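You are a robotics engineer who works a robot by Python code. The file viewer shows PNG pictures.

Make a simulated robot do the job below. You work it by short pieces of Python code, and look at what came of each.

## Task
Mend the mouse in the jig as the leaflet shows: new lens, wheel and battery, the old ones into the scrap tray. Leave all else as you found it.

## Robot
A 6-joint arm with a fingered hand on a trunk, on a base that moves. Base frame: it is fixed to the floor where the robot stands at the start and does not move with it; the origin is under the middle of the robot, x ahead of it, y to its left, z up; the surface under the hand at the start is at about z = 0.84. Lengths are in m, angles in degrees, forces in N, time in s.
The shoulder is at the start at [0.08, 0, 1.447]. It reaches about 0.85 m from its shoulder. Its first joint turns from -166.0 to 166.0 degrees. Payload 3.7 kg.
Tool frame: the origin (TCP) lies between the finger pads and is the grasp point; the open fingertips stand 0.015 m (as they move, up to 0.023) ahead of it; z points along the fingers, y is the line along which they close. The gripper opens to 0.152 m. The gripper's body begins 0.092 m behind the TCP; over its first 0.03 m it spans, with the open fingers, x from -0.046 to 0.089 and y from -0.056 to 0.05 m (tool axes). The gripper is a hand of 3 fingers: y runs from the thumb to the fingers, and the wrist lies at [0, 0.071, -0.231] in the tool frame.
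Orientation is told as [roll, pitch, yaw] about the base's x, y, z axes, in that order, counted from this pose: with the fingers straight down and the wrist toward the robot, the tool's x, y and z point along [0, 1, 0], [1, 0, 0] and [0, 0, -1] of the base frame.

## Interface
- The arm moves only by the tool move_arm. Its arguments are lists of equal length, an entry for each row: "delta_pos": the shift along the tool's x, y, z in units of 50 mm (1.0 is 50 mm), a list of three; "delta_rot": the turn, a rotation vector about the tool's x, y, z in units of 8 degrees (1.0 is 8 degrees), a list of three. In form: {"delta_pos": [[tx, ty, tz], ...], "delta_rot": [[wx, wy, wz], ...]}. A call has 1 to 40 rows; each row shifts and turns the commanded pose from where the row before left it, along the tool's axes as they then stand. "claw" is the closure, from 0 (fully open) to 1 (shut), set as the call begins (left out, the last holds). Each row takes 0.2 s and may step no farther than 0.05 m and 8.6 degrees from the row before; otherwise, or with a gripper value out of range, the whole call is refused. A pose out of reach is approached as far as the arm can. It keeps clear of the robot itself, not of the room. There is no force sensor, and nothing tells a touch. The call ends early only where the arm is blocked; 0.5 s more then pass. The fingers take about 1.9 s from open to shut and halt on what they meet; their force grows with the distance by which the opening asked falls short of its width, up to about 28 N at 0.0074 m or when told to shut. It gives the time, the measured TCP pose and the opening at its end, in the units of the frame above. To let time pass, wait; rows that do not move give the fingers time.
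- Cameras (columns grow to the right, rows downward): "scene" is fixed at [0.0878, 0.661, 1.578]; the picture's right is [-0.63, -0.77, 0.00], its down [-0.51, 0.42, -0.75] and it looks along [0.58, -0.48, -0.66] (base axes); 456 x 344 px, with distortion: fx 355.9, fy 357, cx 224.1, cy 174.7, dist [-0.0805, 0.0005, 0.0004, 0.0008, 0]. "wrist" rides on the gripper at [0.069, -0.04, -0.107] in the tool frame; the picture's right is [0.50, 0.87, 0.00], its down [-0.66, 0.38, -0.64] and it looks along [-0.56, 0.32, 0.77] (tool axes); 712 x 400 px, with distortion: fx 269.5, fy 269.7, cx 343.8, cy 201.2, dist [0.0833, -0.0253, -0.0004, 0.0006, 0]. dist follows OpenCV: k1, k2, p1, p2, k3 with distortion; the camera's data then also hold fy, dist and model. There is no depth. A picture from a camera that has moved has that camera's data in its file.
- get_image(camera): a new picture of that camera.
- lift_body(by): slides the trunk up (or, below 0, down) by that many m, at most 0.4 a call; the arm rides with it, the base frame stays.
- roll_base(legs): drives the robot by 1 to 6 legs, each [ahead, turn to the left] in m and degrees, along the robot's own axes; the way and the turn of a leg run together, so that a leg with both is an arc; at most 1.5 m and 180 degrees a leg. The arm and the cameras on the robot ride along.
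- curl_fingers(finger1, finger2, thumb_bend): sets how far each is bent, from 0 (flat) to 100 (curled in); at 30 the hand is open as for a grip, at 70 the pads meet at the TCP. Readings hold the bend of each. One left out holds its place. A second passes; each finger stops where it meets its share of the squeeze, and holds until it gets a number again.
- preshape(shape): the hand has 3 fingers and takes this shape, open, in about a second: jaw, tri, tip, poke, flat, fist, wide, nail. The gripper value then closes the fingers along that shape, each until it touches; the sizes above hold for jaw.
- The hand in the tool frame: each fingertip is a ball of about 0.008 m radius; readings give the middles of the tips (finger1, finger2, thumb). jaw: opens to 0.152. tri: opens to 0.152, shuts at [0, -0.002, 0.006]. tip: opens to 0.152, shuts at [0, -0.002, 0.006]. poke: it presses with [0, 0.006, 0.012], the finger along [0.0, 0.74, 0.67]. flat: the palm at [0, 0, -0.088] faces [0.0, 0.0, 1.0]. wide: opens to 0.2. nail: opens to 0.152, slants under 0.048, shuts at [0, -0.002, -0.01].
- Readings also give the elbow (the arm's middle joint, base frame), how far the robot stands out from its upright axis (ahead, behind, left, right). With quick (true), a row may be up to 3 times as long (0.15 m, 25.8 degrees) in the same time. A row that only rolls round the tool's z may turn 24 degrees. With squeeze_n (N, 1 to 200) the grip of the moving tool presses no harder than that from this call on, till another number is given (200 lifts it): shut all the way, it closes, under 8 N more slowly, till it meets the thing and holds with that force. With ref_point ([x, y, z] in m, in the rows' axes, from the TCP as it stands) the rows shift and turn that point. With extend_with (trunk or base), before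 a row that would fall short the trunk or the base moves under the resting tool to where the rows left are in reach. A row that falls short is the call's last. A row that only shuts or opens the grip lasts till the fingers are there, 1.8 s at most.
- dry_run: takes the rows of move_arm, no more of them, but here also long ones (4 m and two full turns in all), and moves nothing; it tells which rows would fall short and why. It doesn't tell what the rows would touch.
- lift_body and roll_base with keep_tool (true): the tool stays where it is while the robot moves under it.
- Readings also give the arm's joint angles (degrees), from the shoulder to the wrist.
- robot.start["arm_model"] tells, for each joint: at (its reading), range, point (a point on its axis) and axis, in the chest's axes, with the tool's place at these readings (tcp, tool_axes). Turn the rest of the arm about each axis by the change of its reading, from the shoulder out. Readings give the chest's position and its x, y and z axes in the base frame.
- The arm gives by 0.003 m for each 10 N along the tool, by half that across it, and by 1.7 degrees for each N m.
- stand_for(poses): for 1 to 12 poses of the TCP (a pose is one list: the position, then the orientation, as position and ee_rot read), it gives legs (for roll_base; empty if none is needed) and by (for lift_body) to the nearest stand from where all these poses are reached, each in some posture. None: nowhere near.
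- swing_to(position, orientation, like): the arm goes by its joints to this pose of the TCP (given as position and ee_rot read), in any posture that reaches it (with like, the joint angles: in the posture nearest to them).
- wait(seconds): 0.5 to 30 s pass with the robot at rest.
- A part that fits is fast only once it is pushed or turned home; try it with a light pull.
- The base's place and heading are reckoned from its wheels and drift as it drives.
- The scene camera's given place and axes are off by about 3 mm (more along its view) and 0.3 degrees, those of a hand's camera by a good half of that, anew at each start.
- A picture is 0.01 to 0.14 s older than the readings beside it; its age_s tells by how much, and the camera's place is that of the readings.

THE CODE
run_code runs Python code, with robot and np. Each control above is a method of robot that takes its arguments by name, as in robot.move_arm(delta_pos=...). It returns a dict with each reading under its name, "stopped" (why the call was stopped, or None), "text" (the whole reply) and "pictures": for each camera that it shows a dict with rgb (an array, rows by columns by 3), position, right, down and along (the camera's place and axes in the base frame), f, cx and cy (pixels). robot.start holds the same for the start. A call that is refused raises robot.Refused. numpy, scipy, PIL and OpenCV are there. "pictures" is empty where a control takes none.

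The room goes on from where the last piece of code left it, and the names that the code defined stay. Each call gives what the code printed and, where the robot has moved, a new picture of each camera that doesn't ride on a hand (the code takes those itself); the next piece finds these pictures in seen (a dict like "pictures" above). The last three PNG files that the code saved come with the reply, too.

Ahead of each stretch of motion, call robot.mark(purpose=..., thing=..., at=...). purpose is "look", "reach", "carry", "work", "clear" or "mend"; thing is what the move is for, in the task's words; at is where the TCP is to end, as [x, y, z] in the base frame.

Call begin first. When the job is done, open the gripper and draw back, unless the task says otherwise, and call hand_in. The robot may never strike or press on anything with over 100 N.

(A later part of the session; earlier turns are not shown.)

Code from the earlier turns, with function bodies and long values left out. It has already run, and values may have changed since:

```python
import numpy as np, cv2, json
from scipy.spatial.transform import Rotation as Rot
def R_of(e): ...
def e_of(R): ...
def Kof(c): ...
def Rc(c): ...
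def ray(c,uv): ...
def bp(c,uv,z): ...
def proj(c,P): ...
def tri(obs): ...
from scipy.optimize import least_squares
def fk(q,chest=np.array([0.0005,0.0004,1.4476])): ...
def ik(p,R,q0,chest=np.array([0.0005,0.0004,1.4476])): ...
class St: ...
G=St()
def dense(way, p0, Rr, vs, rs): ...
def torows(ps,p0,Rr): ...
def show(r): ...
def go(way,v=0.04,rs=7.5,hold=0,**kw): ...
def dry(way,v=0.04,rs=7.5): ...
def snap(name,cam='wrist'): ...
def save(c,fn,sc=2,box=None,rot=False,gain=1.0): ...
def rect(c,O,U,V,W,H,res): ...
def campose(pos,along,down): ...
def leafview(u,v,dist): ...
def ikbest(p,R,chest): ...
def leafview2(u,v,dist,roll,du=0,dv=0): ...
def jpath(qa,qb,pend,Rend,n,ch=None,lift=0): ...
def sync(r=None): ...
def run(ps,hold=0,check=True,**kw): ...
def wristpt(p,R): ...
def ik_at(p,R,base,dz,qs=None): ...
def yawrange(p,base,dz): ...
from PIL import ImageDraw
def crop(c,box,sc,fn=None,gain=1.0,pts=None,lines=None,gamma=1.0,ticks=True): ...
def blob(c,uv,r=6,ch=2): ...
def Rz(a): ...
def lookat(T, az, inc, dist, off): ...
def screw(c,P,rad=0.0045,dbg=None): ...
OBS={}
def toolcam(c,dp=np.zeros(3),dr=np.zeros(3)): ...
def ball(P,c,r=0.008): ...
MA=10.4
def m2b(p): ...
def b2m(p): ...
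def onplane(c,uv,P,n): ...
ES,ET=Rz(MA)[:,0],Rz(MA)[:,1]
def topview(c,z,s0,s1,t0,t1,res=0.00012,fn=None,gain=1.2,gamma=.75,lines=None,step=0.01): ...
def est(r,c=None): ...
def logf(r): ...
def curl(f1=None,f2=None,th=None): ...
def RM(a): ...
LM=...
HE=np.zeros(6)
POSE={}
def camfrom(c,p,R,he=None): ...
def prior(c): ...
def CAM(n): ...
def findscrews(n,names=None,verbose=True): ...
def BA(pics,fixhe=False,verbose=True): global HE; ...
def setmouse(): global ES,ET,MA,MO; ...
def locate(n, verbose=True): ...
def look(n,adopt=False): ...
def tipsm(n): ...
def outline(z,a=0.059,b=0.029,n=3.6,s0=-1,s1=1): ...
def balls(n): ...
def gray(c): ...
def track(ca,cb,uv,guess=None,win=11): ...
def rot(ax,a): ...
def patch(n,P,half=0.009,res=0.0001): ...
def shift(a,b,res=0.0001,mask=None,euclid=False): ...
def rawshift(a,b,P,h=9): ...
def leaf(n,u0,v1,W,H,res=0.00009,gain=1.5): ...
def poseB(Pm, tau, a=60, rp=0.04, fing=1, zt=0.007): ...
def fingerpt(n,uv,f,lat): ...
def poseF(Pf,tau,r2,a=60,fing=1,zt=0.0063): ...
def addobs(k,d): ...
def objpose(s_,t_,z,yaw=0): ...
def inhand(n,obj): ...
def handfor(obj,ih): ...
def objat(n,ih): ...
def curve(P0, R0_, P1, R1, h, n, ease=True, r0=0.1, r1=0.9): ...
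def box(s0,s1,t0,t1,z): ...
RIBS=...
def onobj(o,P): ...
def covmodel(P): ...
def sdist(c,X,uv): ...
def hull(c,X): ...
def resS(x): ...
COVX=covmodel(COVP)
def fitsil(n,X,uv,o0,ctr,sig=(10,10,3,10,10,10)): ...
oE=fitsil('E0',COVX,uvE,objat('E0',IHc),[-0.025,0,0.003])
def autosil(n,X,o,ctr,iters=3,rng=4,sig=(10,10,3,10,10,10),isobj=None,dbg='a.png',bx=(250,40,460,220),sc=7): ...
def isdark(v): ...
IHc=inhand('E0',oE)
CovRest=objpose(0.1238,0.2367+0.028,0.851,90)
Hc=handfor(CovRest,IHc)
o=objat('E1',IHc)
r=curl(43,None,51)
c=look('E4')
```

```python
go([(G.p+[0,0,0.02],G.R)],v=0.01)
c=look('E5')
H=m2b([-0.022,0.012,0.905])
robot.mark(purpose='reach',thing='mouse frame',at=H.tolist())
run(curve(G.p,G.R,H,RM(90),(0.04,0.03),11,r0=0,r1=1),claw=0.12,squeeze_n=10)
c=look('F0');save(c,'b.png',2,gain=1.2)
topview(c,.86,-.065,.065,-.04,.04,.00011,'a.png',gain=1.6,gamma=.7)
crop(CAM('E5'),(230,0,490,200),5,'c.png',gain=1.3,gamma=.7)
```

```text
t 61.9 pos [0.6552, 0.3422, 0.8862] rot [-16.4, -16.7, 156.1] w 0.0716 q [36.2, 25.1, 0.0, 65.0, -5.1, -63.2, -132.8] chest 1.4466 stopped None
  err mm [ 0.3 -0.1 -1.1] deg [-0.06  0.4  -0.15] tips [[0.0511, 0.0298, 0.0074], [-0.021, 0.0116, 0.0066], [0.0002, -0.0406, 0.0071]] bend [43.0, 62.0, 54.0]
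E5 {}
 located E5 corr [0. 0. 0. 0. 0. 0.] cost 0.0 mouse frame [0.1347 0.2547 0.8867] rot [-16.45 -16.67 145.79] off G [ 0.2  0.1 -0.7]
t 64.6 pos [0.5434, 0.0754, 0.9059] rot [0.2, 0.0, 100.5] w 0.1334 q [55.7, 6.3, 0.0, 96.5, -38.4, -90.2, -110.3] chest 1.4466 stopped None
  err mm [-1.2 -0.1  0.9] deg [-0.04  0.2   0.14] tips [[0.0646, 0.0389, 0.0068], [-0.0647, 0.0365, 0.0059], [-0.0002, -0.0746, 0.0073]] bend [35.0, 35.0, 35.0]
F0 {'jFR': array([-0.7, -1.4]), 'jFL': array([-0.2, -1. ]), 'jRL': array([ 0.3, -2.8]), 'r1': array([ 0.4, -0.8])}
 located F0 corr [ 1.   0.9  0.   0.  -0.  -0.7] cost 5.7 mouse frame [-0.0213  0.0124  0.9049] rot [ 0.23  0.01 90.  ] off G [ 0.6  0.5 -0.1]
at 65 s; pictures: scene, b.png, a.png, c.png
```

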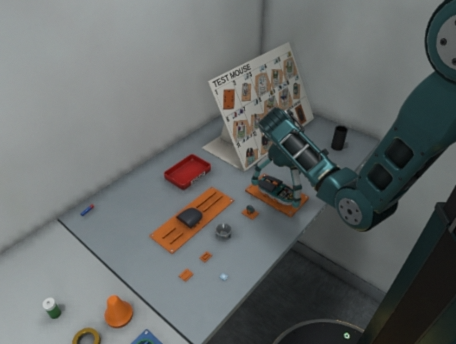

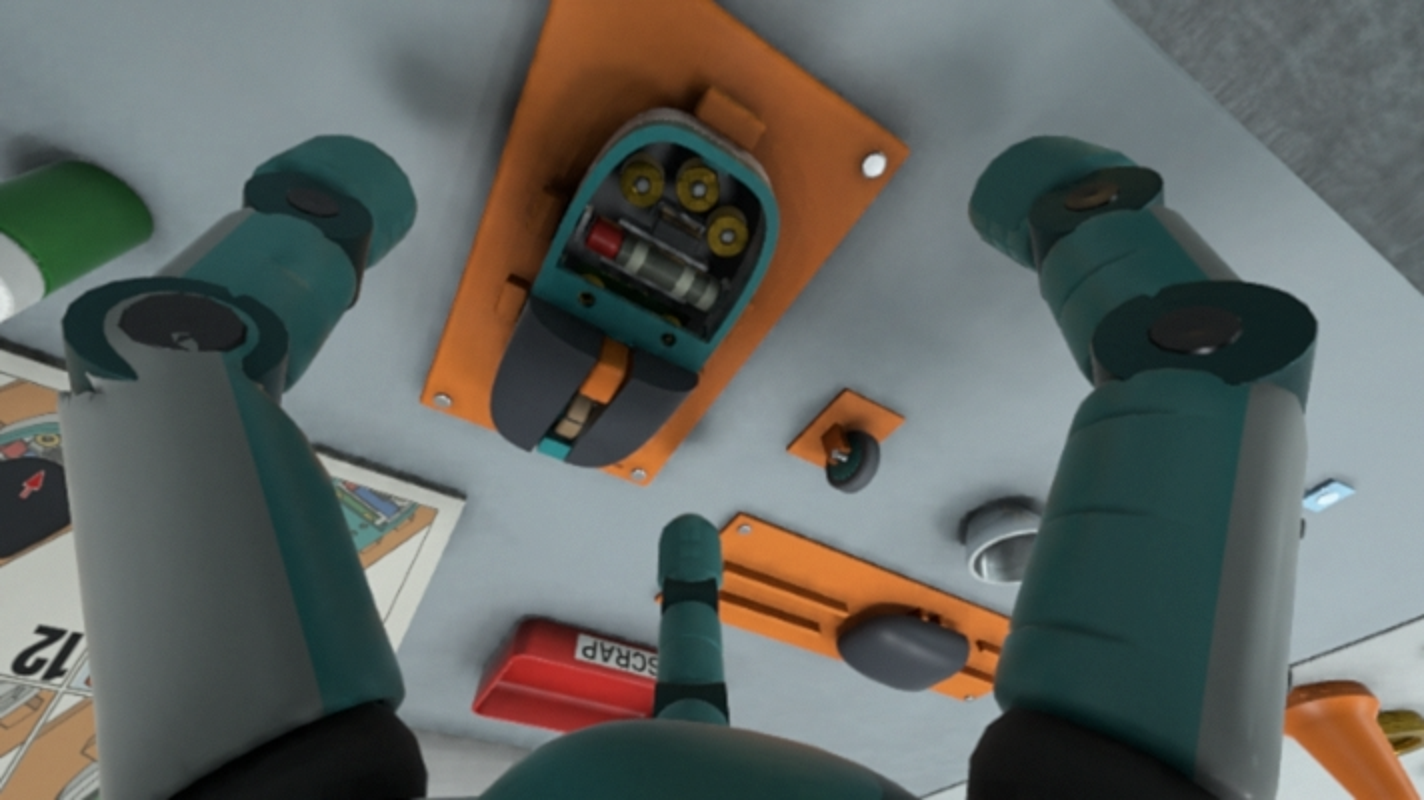

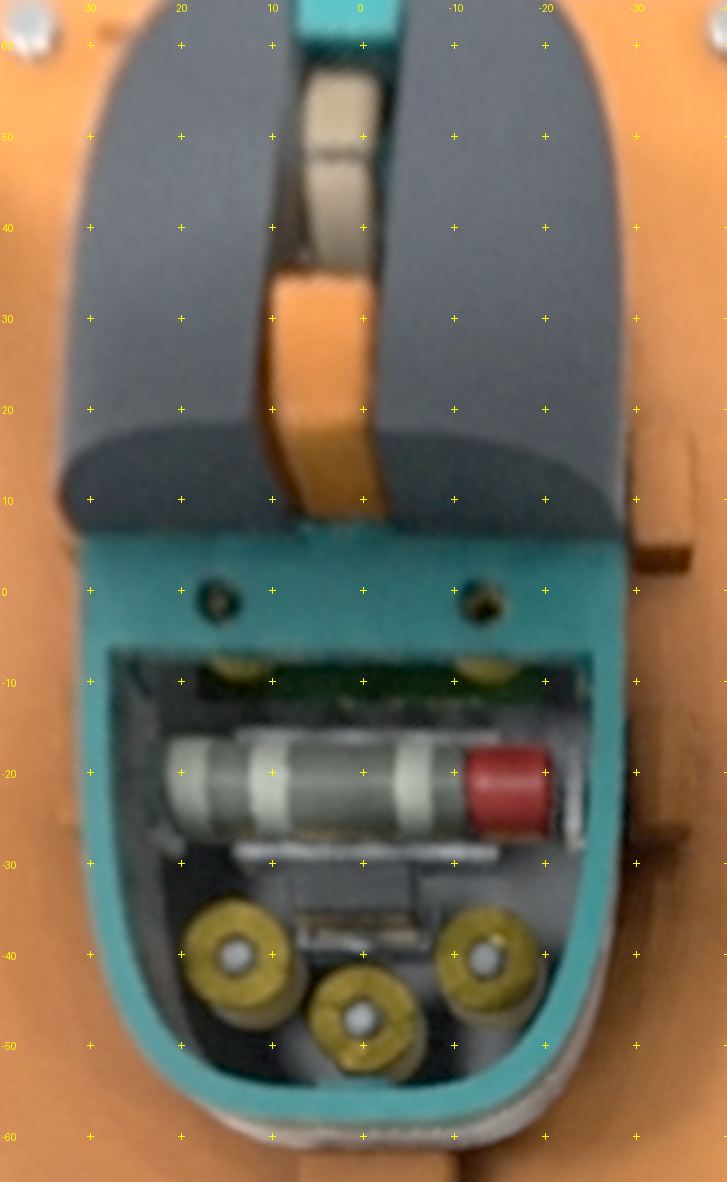

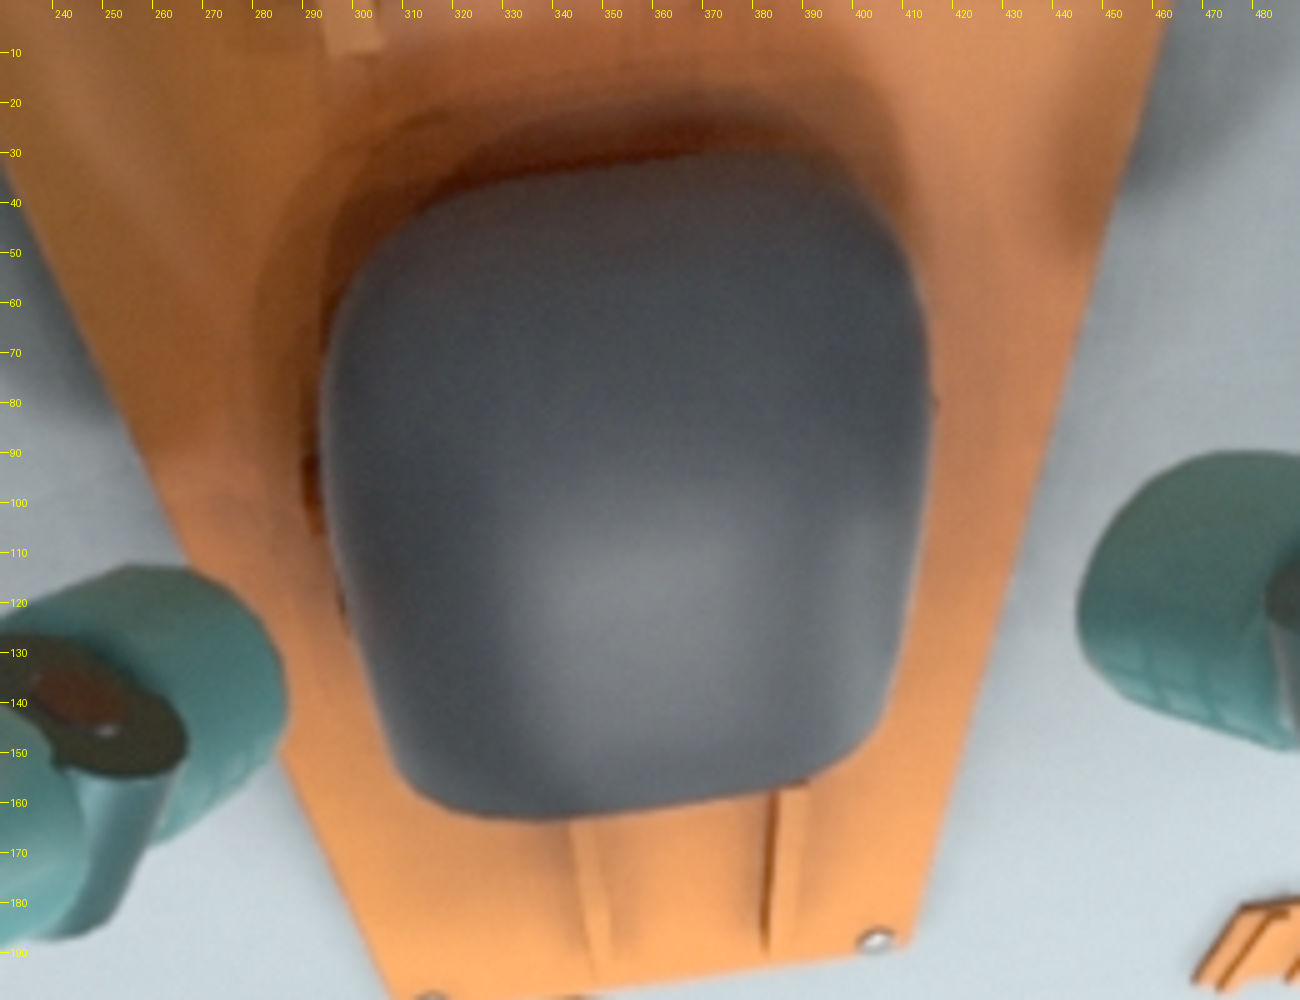

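```python
G.p,G.R=POSE['F0'][0].copy(),POSE['F0'][1].copy()
BF=poseF([-0.033,0,0.888],7,0.0085,a=120,fing=0)
robot.mark(purpose='reach',thing='mouse frame',at=(BF[0]-[0,0,.021]).tolist())
r=go([BF],v=0.02,rs=6,claw=0.40,squeeze_n=20);logf(r)
c=look('F1');save(c,'b.png',2,gain=1.2)
crop(c,(250,40,480,230),7,'a.png',gain=1.8,gamma=.7)
crop(CAM('F0'),(240,45,410,215),8,'c.png',gain=1.8,gamma=.7)
```

```text
t 66.3 pos [0.5461, 0.0623, 0.8944] rot [6.3, -3.6, 130.3] w 0.0891 q [59.8, 6.0, 0.0, 95.3, -27.4, -76.5, -141.6] chest 1.4466 stopped None
  err mm [ 1.1 -1.1  1.2] deg [-0.07  0.24  0.14] tips [[0.0459, 0.0261, 0.0057], [-0.0461, 0.0257, 0.0057], [0.0001, -0.0531, 0.0066]] bend [47.0, 47.0, 46.0]
[(47.0, np.float64(0.0528), 0.0057), (47.0, np.float64(0.0528), 0.0057), (46.0, np.float64(0.0531), 0.0066)]
F1 {'jFL': array([-0.8, -1.3]), 'jRL': array([-0.5, -2. ]), 'jRR': array([-1.3, -3.8]), 'r1': array([-0.5, -0.9])}
 located F1 corr [-0.1  1.5  0.2  0.   0.1 -1.3] cost 5.6 mouse frame [-0.0233  0.0001  0.8946] rot [  6.31  -3.67 119.85] off G [0.5 0.2 1.3]
at 66 s; pictures: scene, b.png, a.png, c.png
```

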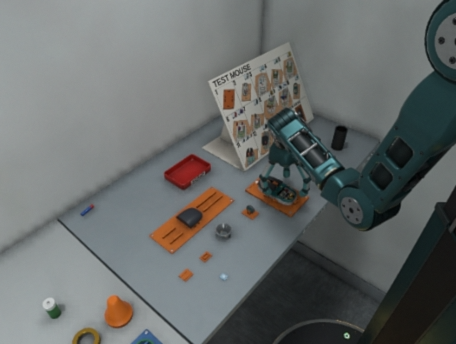

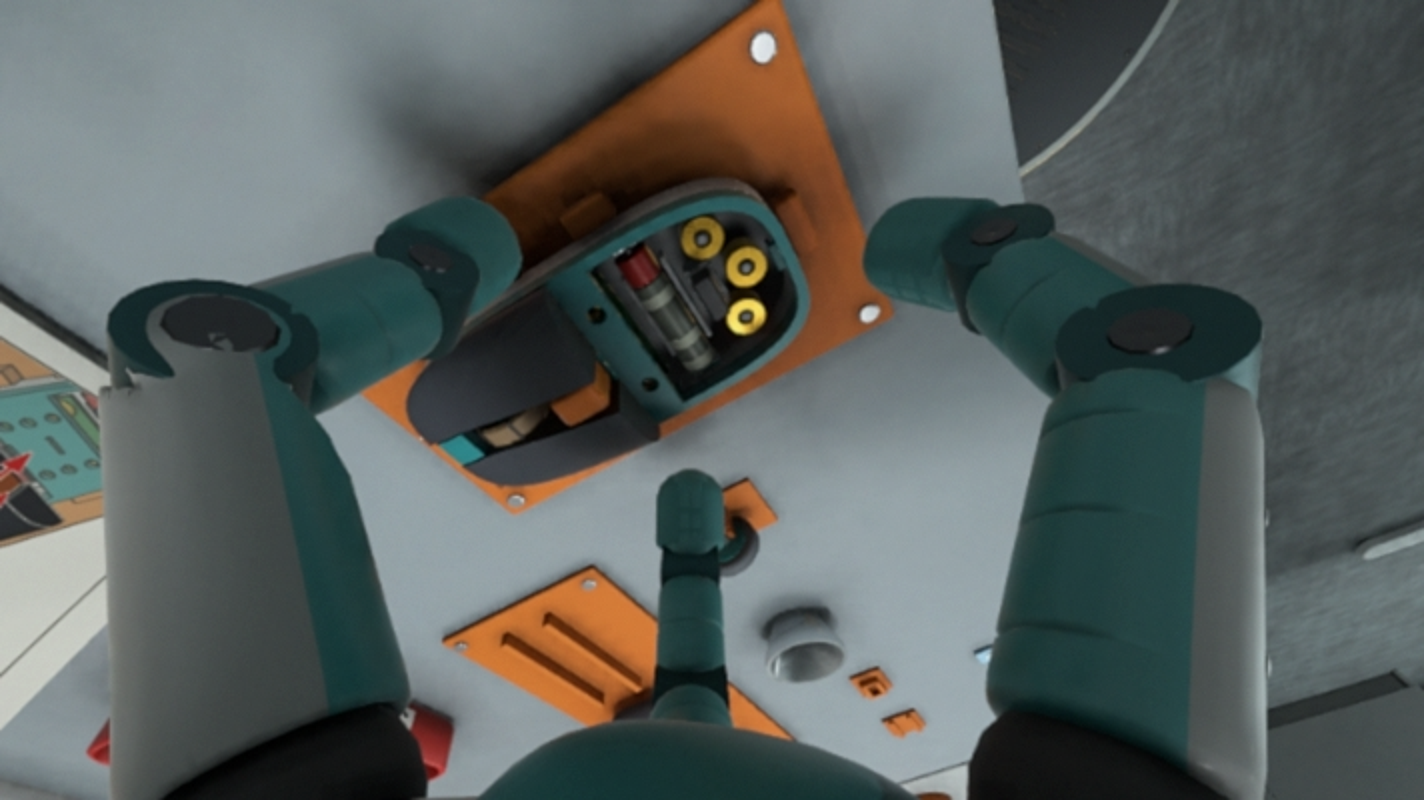

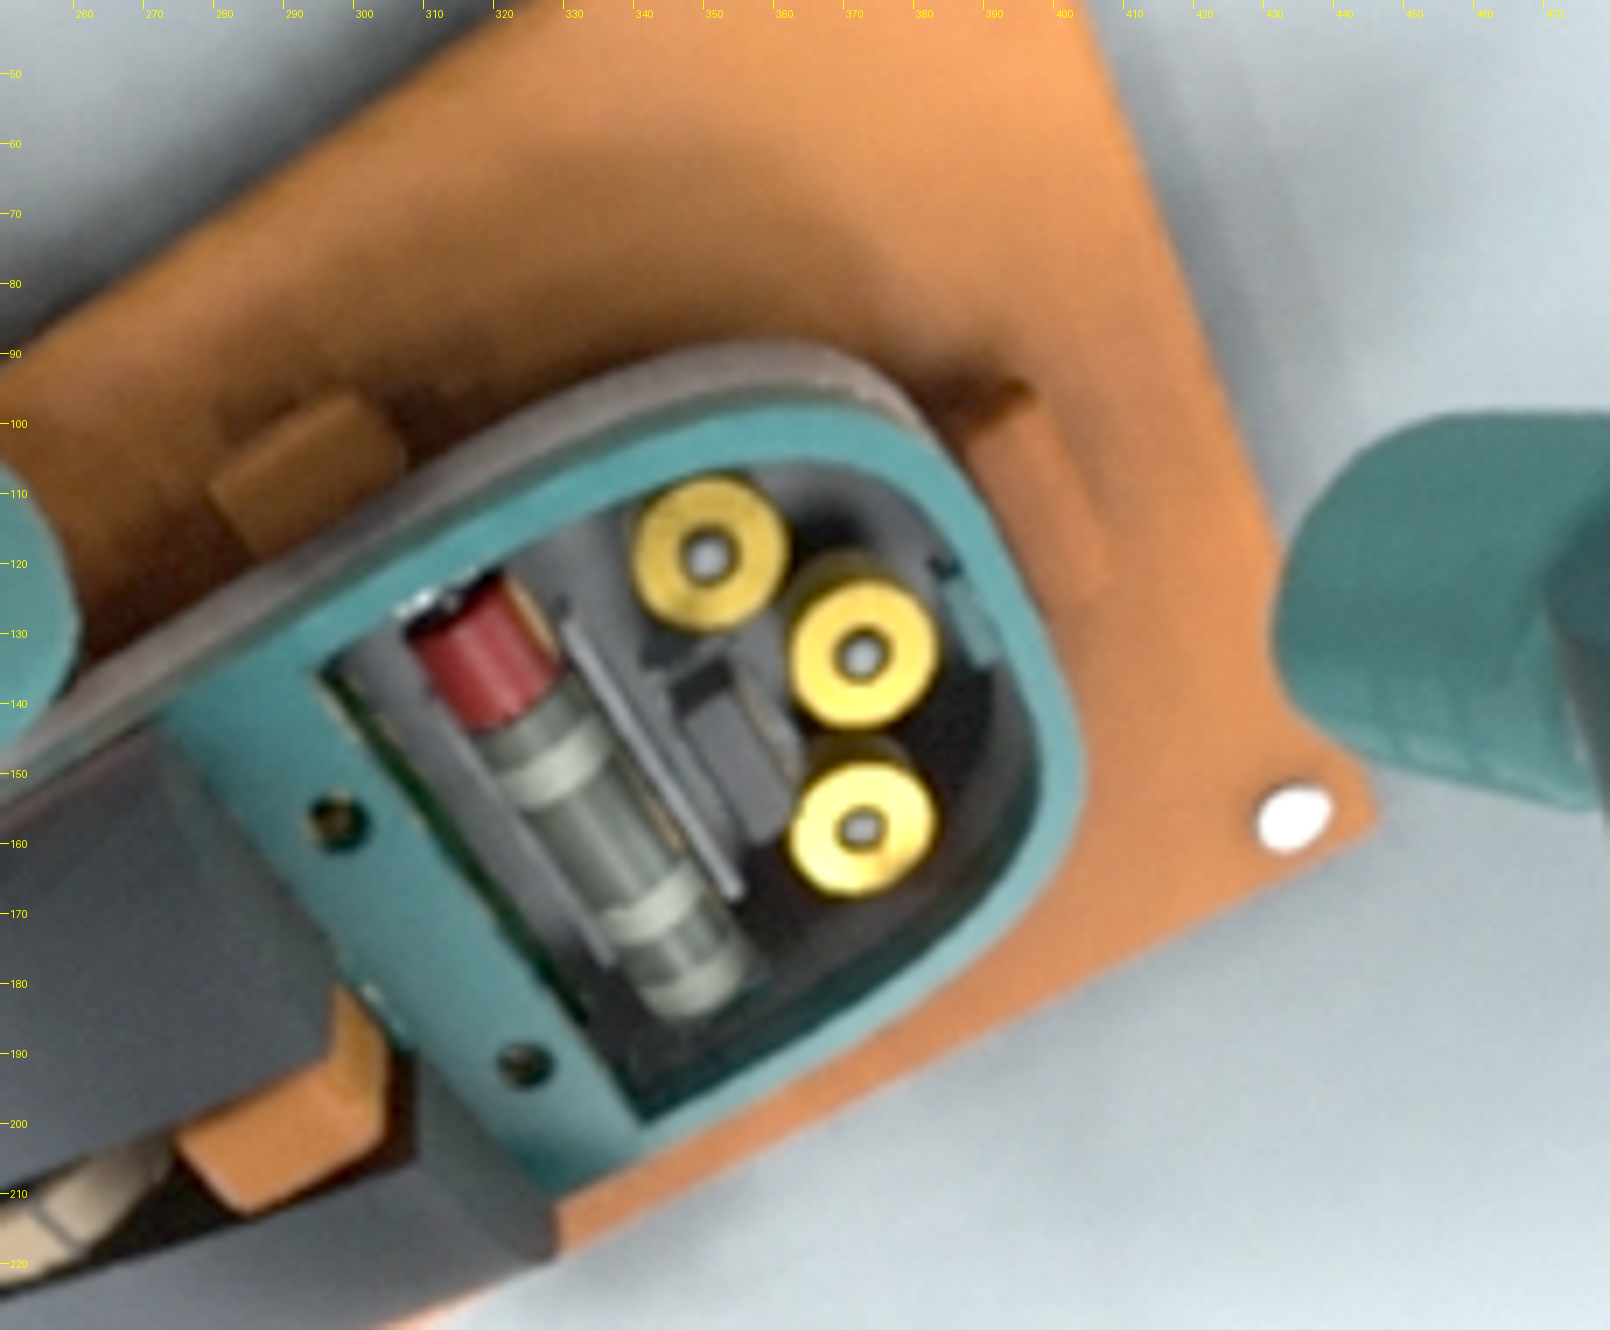

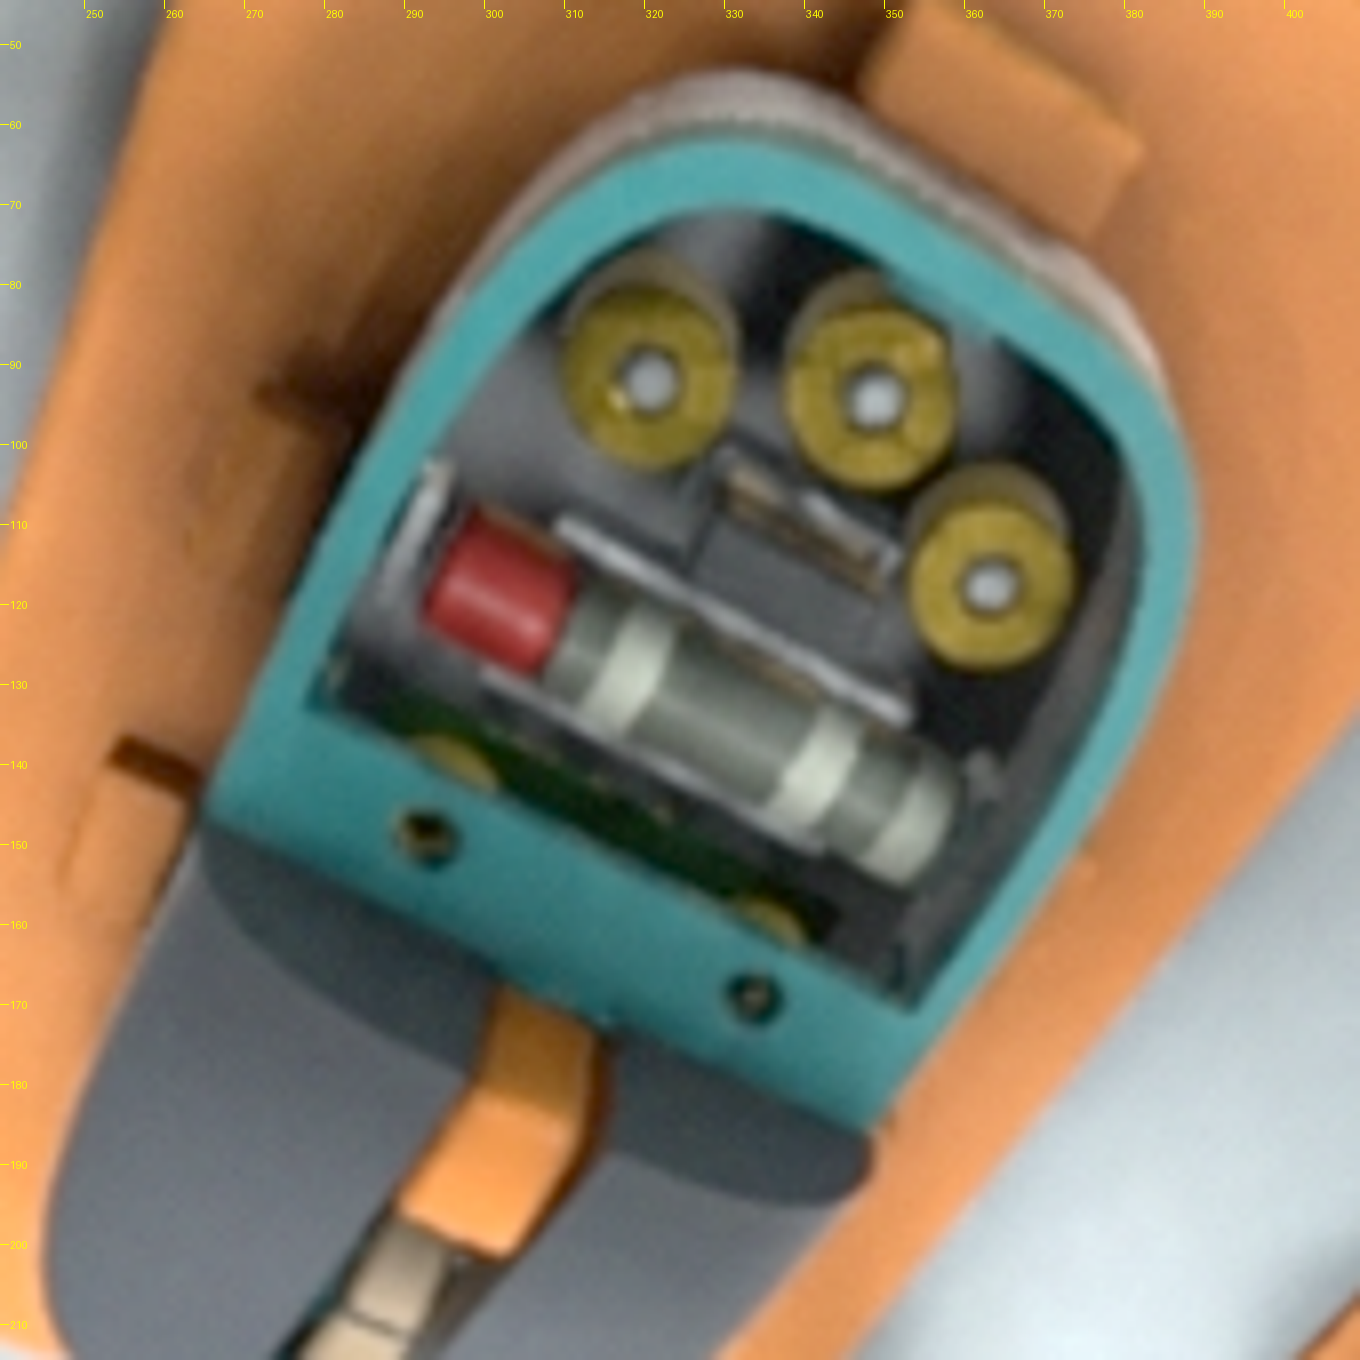

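```python
for k,a,b in [('p_wR',(320.6,92),(350.5,119)),('p_wM',(348.8,94.3),(372.7,133.2)),('p_wL',(363.2,117.8),(372.7,158)),('p_hR',(292.8,148.4),(298,157.2)),('p_hL',(333.7,169),(324.6,191.7)),('p_cR',(277.6,132.8),(293.6,135.3)),('p_cL',(353.4,171.2),(341.7,200.2)),('p_ribRR',(309.5,110),(330.3,128.6)),('p_ribRL',(352.3,134),(354.6,167)),('p_rcv',(326,115.5),(346.3,142.8))]:
    addobs(k,{'F0':a,'F1':b})
addobs('p_wM',{'D7':(349.3,54.7)})
addobs('p_dpiFRb',{'F0':(289,195.8),'F1':(274.6,201.6)})
addobs('p_restc2',{'F1':(221,320)})
OBS.pop(('F1','p_restc2'))
MAINP=['M2','M3','C0','C1','C3','C8','D0','D7','E0','F0','F1']
BA(MAINP,verbose=False);print(HE*1e3);setmouse()
for k in ['p_wR','p_wM','p_wL','p_hR','p_hL','p_cR','p_cL','p_ribRR','p_ribRL','p_rcv','p_dpiFRb','p_seamR']: print(k,b2m(LM[k]))
for nm,a,b in [('batR',(295.5,115),(314.5,127)),('band1',(318,129),(328.5,149)),('band2',(341.5,141),(343,169.3)),('batL',(354.5,147.5),(348.5,180))]:
    P,e=tri([(CAM('F0'),a),(CAM('F1'),b)]);print(nm,b2m(P),e)
```

```text
[-1.2886  0.1006  1.5037 -2.7874 -0.9596 -1.1938]
mouse [0.5688 0.0674 0.    ] 10.38976343353914 [[ 0.0737 -0.0418  0.8498]
 [ 0.0737  0.0418  0.8498]
 [-0.0737  0.0418  0.8498]
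 [-0.0738 -0.0418  0.8498]]
p_wR [-0.0396 -0.0132  0.8578]
p_wM [-0.0466  0.0004  0.8589]
p_wL [-0.0396  0.0145  0.8591]
p_hR [-0.0049 -0.0136  0.8664]
p_hL [-0.0045  0.0144  0.8663]
p_cR [-0.0104 -0.0252  0.867 ]
p_cL [-0.0101  0.0256  0.8673]
p_ribRR [-0.0272 -0.0141  0.8567]
p_ribRL [-0.0271  0.0148  0.8572]
p_rcv [-0.0317 -0.0054  0.864 ]
p_dpiFRb [ 0.0168 -0.0046  0.8819]
p_seamR [ 0.0006 -0.0286  0.867 ]
batR [-0.0204 -0.0198  0.8569] [array([0.1, 0.3]), array([ 0.1, -0.3])]
band1 [-0.0201 -0.0051  0.8586] [array([0. , 0.1]), array([ 0. , -0.1])]
band2 [-0.0207  0.0108  0.8595] [array([0. , 0.3]), array([ 0.1, -0.3])]
batL [-0.0192  0.0212  0.8563] [array([0.1, 0.6]), array([ 0.2, -0.6])]
at 66 s; pictures: none, as the robot has not moved
```

```python
ZF=0.867
G.p,G.R=POSE['F1'][0].copy(),POSE['F1'][1].copy()
def PF(s_,z,tau,t_=0.0004): return poseF([s_,t_,z],tau,0.0098,a=120,fing=0)
r=curl(69.5,48,47.5)
go([PF(-0.0345,0.876,14)+(0.006,),PF(-0.0345,0.8715,14)+(0.003,)],rs=4)
c=look('F2');print(tipsm('F2'))
crop(c,(210,60,480,280),6,'a.png',gain=1.8,gamma=.7,lines=balls('F2')+[m2b(outline(ZF))])
```

```text
t 67.6 pos [0.5456, 0.0624, 0.8947] rot [6.3, -3.6, 130.3] w 0.053 q [59.8, 5.9, 0.0, 95.3, -27.4, -76.4, -141.5] chest 1.4466 stopped None
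  err mm [ 0.3 -0.5  0.1] deg [-0.06 -0.04  0.06] tips [[0.0222, 0.0121, 0.0092], [-0.0443, 0.0252, 0.0066], [0.0002, -0.0517, 0.0058]] bend [60.0, 48.0, 47.0]
[(60.0, np.float64(0.0253), 0.0092), (48.0, np.float64(0.051), 0.0066), (47.0, np.float64(0.0517), 0.0058)]
t 69.1 pos [0.5449, 0.0628, 0.8772] rot [12.2, -6.7, 129.6] w 0.0432 q [58.2, 10.3, 0.0, 85.6, -30.1, -77.9, -140.8] chest 1.4465 stopped None
  err mm [-0.8 -0.7  2. ] deg [-0.2  -0.15 -0.05] tips [[0.0089, 0.005, 0.0055], [-0.0443, 0.0252, 0.0066], [0.0002, -0.0517, 0.0058]] bend [69.0, 48.0, 47.0]
F2 {'jFL': array([-0.4, -1.1]), 'jRR': array([-0.7, -1.3]), 'r1': array([-0.7, -0.9])}
 located F2 corr [-0.1  0.5  0.5  0.3 -0.3  0.7] cost 2.2 mouse frame [-0.0245  0.0004  0.8778] rot [ 12.14  -6.78 119.21] off G [-1.  -0.2  2.6]
[[-0.0358  0.0002  0.8749]
 [-0.0011  0.0443  0.8651]
 [-0.001  -0.0446  0.8661]]
at 69 s; pictures: scene, a.png
```

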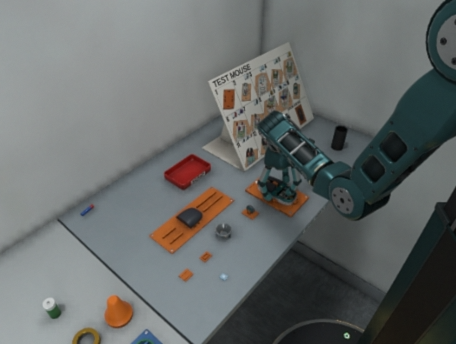

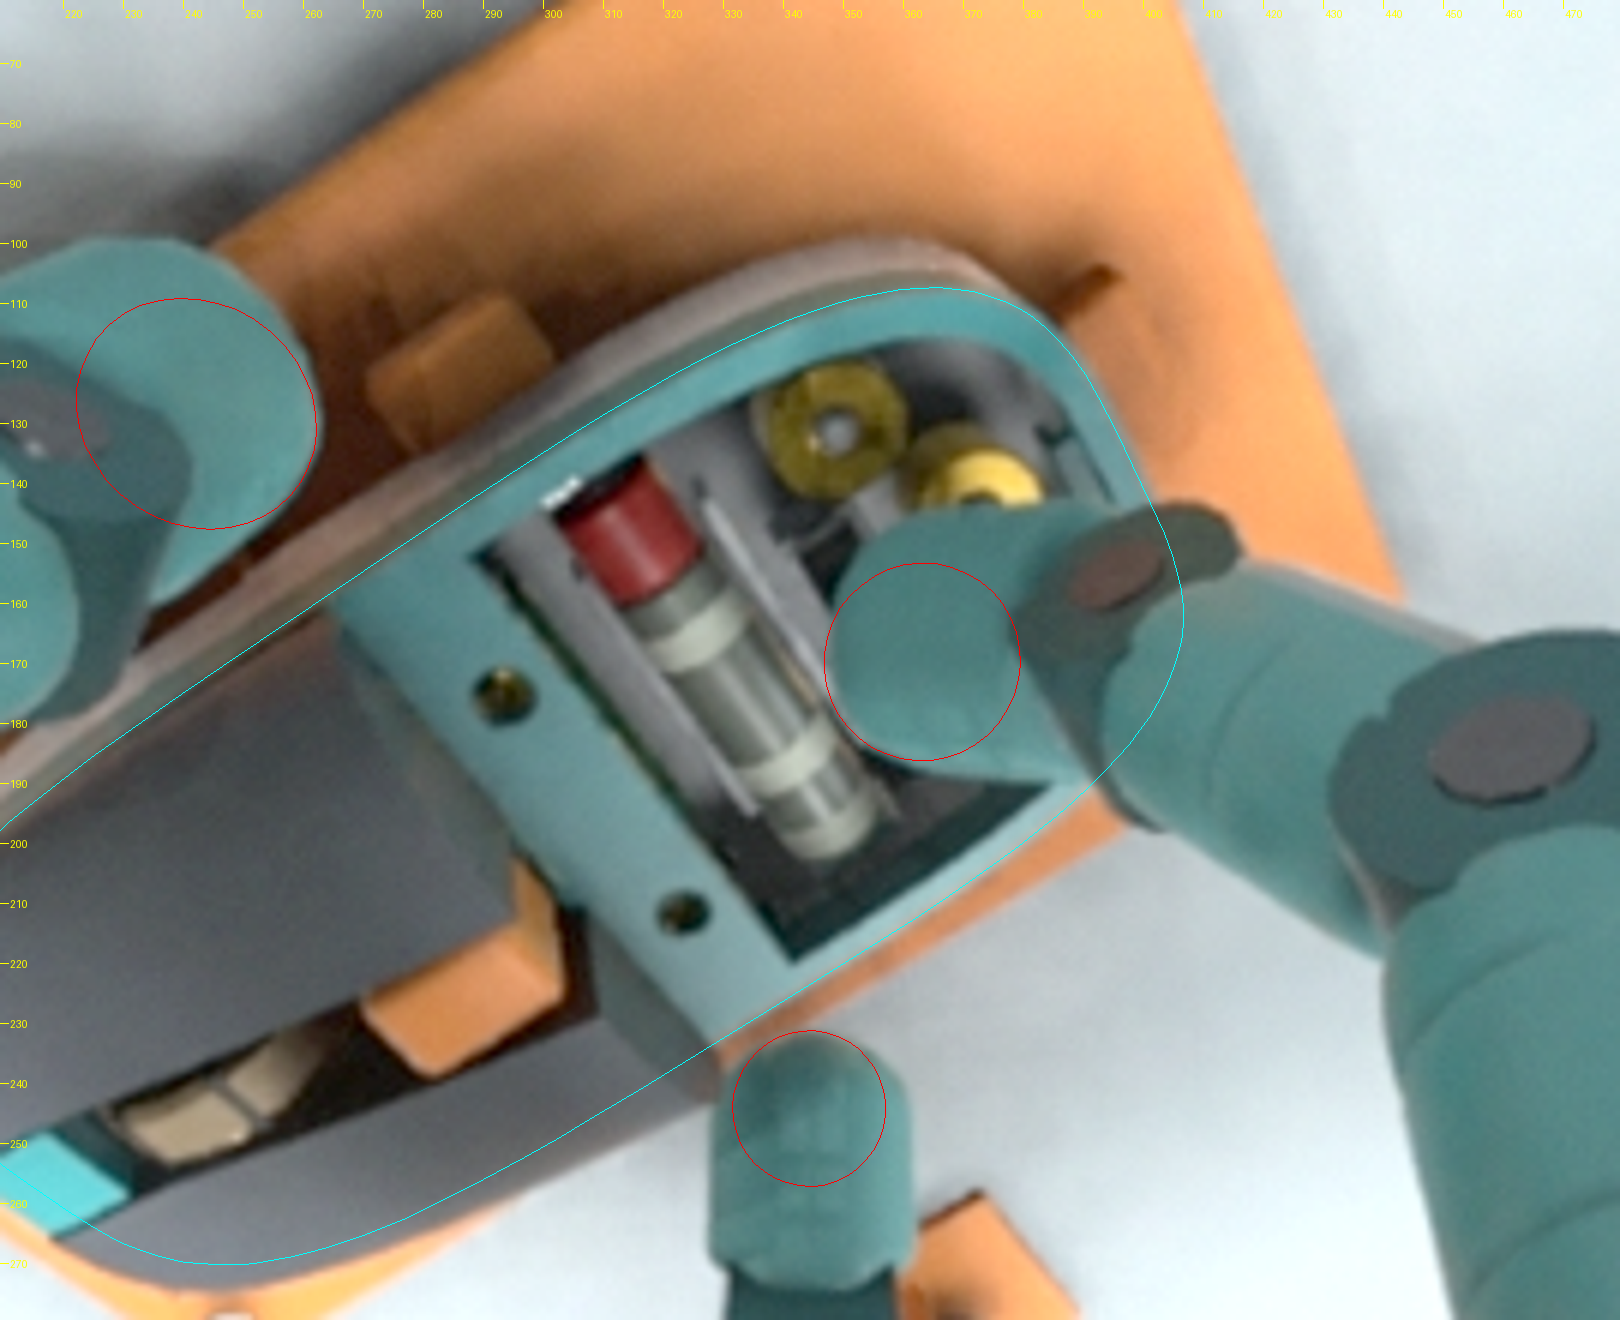

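```python
go([PF(-0.0345,0.8705,17.5)],rs=4,squeeze_n=24)
c=look('F3');print(tipsm('F3'))
r=curl(None,57,52.3)
c=look('F4');print(tipsm('F4'))
crop(c,(210,60,480,280),6,'a.png',gain=1.8,gamma=.7,lines=balls('F4')+[m2b(outline(ZF))])
```

```text
t 69.7 pos [0.5451, 0.0639, 0.8797] rot [15.2, -8.4, 129.2] w 0.0422 q [57.5, 12.8, 0.0, 81.9, -31.2, -80.1, -141.3] chest 1.4465 stopped None
  err mm [-0.8  0.3  6.1] deg [-0.15 -0.21 -0.04] tips [[0.0073, 0.0043, 0.0066], [-0.0443, 0.0252, 0.0066], [0.0002, -0.0517, 0.0058]] bend [69.0, 48.0, 47.0]
F3 {'jFL': array([-0.3,  0.7]), 'jRR': array([-0.6,  1.2]), 'r1': array([-0.5,  0.9])}
 located F3 corr [-0.4 -0.3 -0.1 -0.5  0.4  0.3] cost 1.6 mouse frame [-0.024   0.0002  0.8789] rot [ 15.17  -8.39 118.82] off G [-0.7 -0.3  5.3]
[[-0.034   0.0003  0.8751]
 [-0.0013  0.0441  0.8648]
 [-0.0012 -0.0447  0.8659]]
t 71.0 pos [0.5465, 0.0651, 0.8787] rot [15.1, -8.4, 129.3] w 0.0334 q [57.4, 12.8, 0.0, 82.0, -31.1, -80.0, -141.3] chest 1.4477 stopped None
  err mm [0.6 1.5 5.1] deg [-0.08 -0.29  0.05] tips [[0.0073, 0.0043, 0.0066], [-0.0343, 0.0188, 0.008], [0.0004, -0.0426, 0.0058]] bend [69.0, 54.0, 52.0]
[(69.0, np.float64(0.0085), 0.0066), (54.0, np.float64(0.0391), 0.008), (52.0, np.float64(0.0426), 0.0058)]
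F4 {'jFL': array([-0.1, -0.3]), 'jRR': array([-1.4,  2.3]), 'r1': array([-0.9, -0.1])}
 located F4 corr [-0.6 -0.6  0.8 -0.2 -0.1  0.7] cost 6.4 mouse frame [-0.0233  0.0012  0.8787] rot [ 15.05  -8.38 118.93] off G [-0.1  0.8  5.2]
[[-0.0333  0.0013  0.8749]
 [-0.0063  0.0346  0.865 ]
 [-0.0049 -0.0359  0.8671]]
at 71 s; pictures: scene, a.png
```

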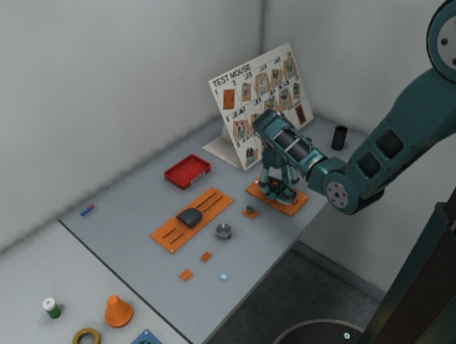

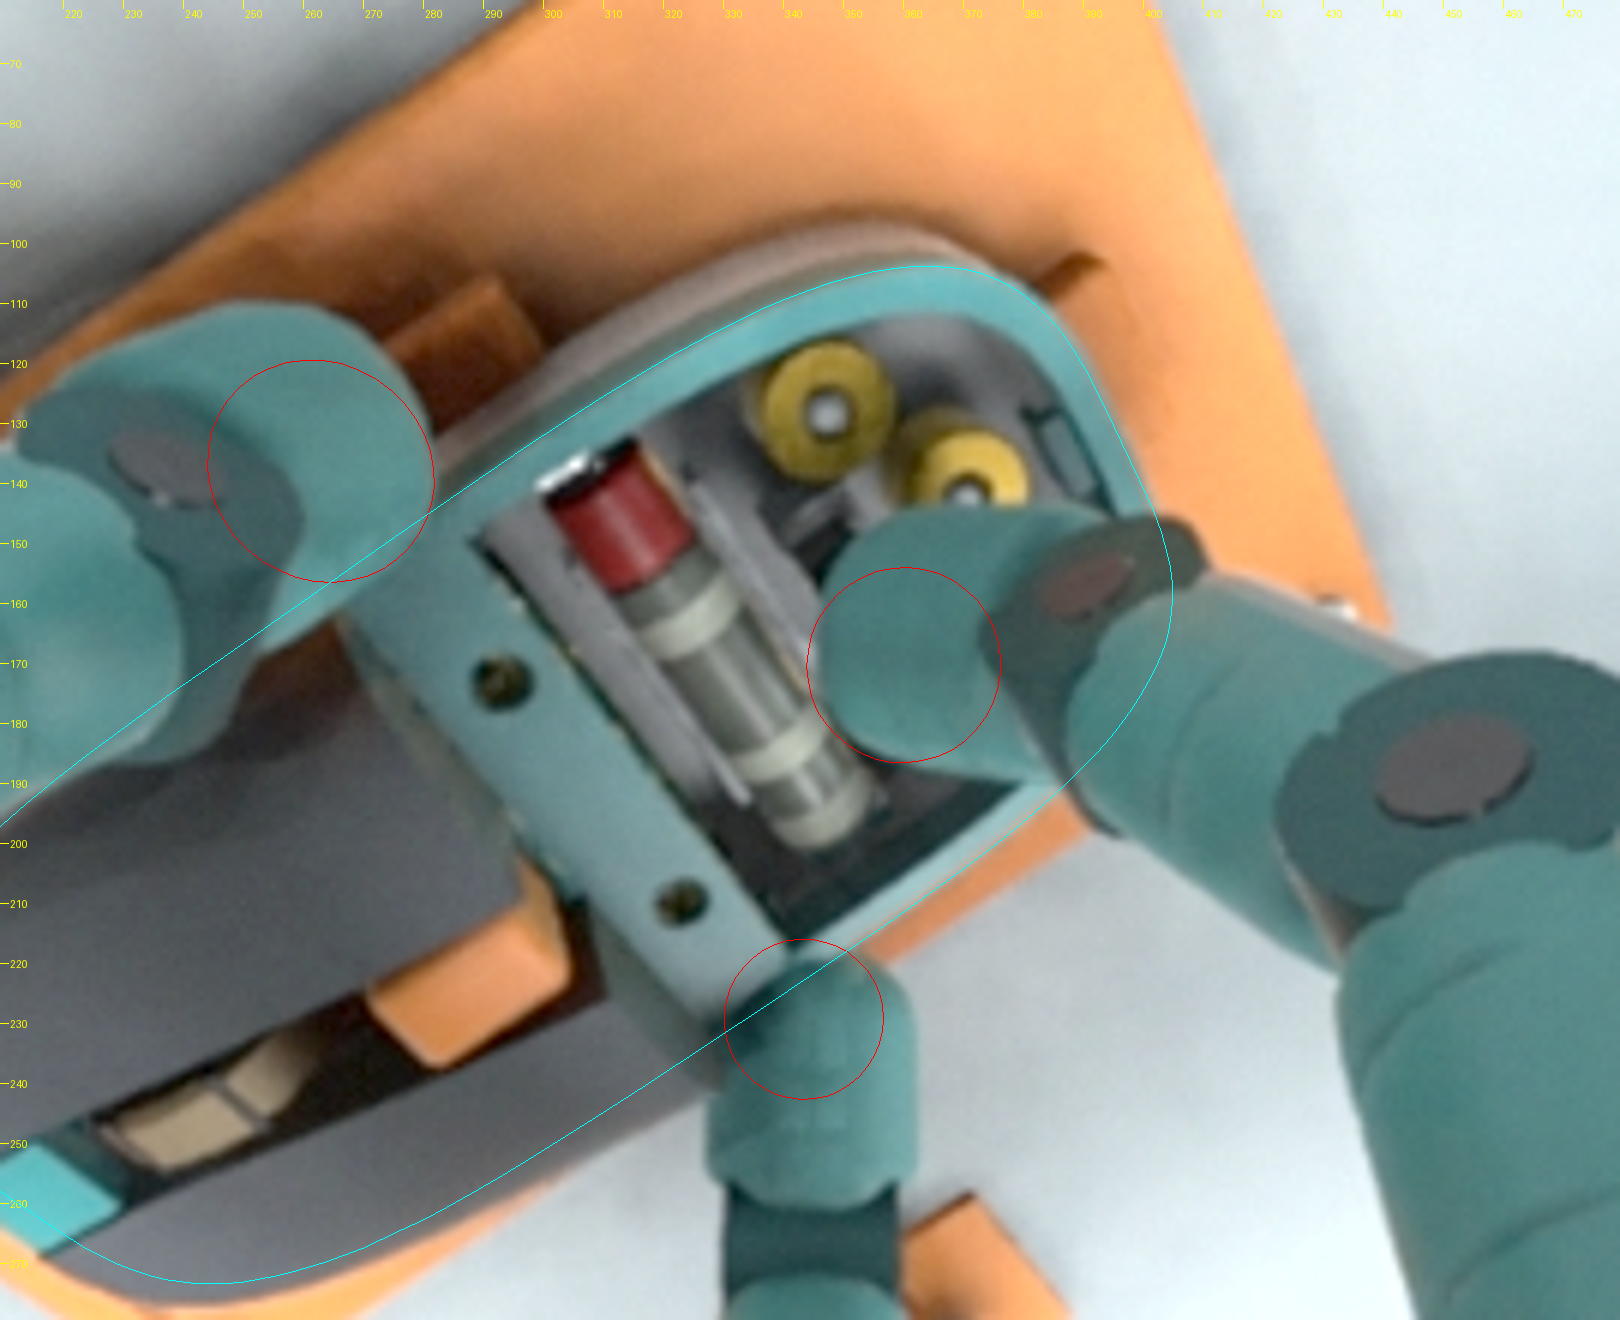

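```python
curl(None,50,49.5)
def PFr(s_,z,tau,roll,t_=0.0004):
    p,R=PF(s_,z,tau,t_);P=m2b([s_,t_,z]);Q=rot(ES,roll);return P+Q@(p-P),Q@R
go([PFr(-0.0345,0.871,20.5,1.6)],rs=4)
c=look('F3');print(tipsm('F3'))
r=curl(None,57,54)
c=look('F5');print(tipsm('F5'))
crop(c,(210,60,480,280),6,'a.png',gain=1.8,gamma=.7,lines=balls('F5')+[m2b(outline(ZF))])
```

```text
t 71.9 pos [0.5452, 0.0641, 0.879] rot [15.2, -8.4, 129.2] w 0.0395 q [57.4, 12.8, 0.0, 81.9, -31.2, -80.0, -141.3] chest 1.4477 stopped None
  err mm [-0.7  0.5  5.4] deg [-0.15 -0.21 -0.04] tips [[0.0073, 0.0043, 0.0066], [-0.0396, 0.0224, 0.0074], [0.0004, -0.0492, 0.0055]] bend [69.0, 50.0, 48.0]
[(69.0, np.float64(0.0085), 0.0066), (50.0, np.float64(0.0455), 0.0074), (48.0, np.float64(0.0492), 0.0055)]
t 72.4 pos [0.5468, 0.0642, 0.8773] rot [17.1, -11.1, 128.8] w 0.0394 q [57.8, 15.2, 0.0, 78.2, -30.4, -81.5, -142.5] chest 1.4474 stopped None
  err mm [0.8 0.7 3.8] deg [-0.26 -0.3  -0.15] tips [[0.0073, 0.0043, 0.0066], [-0.0389, 0.0219, 0.007], [0.0004, -0.0492, 0.0055]] bend [69.0, 51.0, 48.0]
F3 {'jFL': array([-0.4, -0.3]), 'jRR': array([-1.,  1.]), 'r1': array([-0.9, -0.1])}
 located F3 corr [-0.4 -0.2  0.5  0.  -0.1  0.9] cost 2.8 mouse frame [-0.0229  0.0002  0.8778] rot [ 17.04 -11.17 118.43] off G [ 0.2 -0.1  4.4]
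[[-0.0332  0.0004  0.8746]
 [-0.0039  0.0389  0.8643]
 [-0.0022 -0.0423  0.8633]]
t 73.6 pos [0.5473, 0.0642, 0.8773] rot [17.3, -11.2, 128.8] w 0.0309 q [57.8, 15.5, 0.0, 77.7, -30.5, -81.6, -142.6] chest 1.4474 stopped None
  err mm [1.3 0.7 3.8] deg [-0.31 -0.08 -0.11] tips [[0.0073, 0.0043, 0.0066], [-0.0337, 0.0199, 0.0061], [-0.0004, -0.0399, 0.0069]] bend [69.0, 54.0, 54.0]
[(69.0, np.float64(0.0085), 0.0066), (54.0, np.float64(0.0391), 0.0061), (54.0, np.float64(0.0399), 0.0069)]
F5 {'jFL': array([-1.3, -0.2]), 'jRR': array([-2.,  1.]), 'r1': array([-1.5,  0.1])}
 located F5 corr [-0.9  0.   0.5 -0.  -0.   1.1] cost 4.1 mouse frame [-0.0227  0.0001  0.8778] rot [ 17.25 -11.28 118.45] off G [ 0.5 -0.2  4.4]
[[-0.0329  0.0003  0.8746]
 [-0.0068  0.0345  0.8662]
 [-0.0061 -0.0339  0.8635]]
at 74 s; pictures: scene, a.png
```

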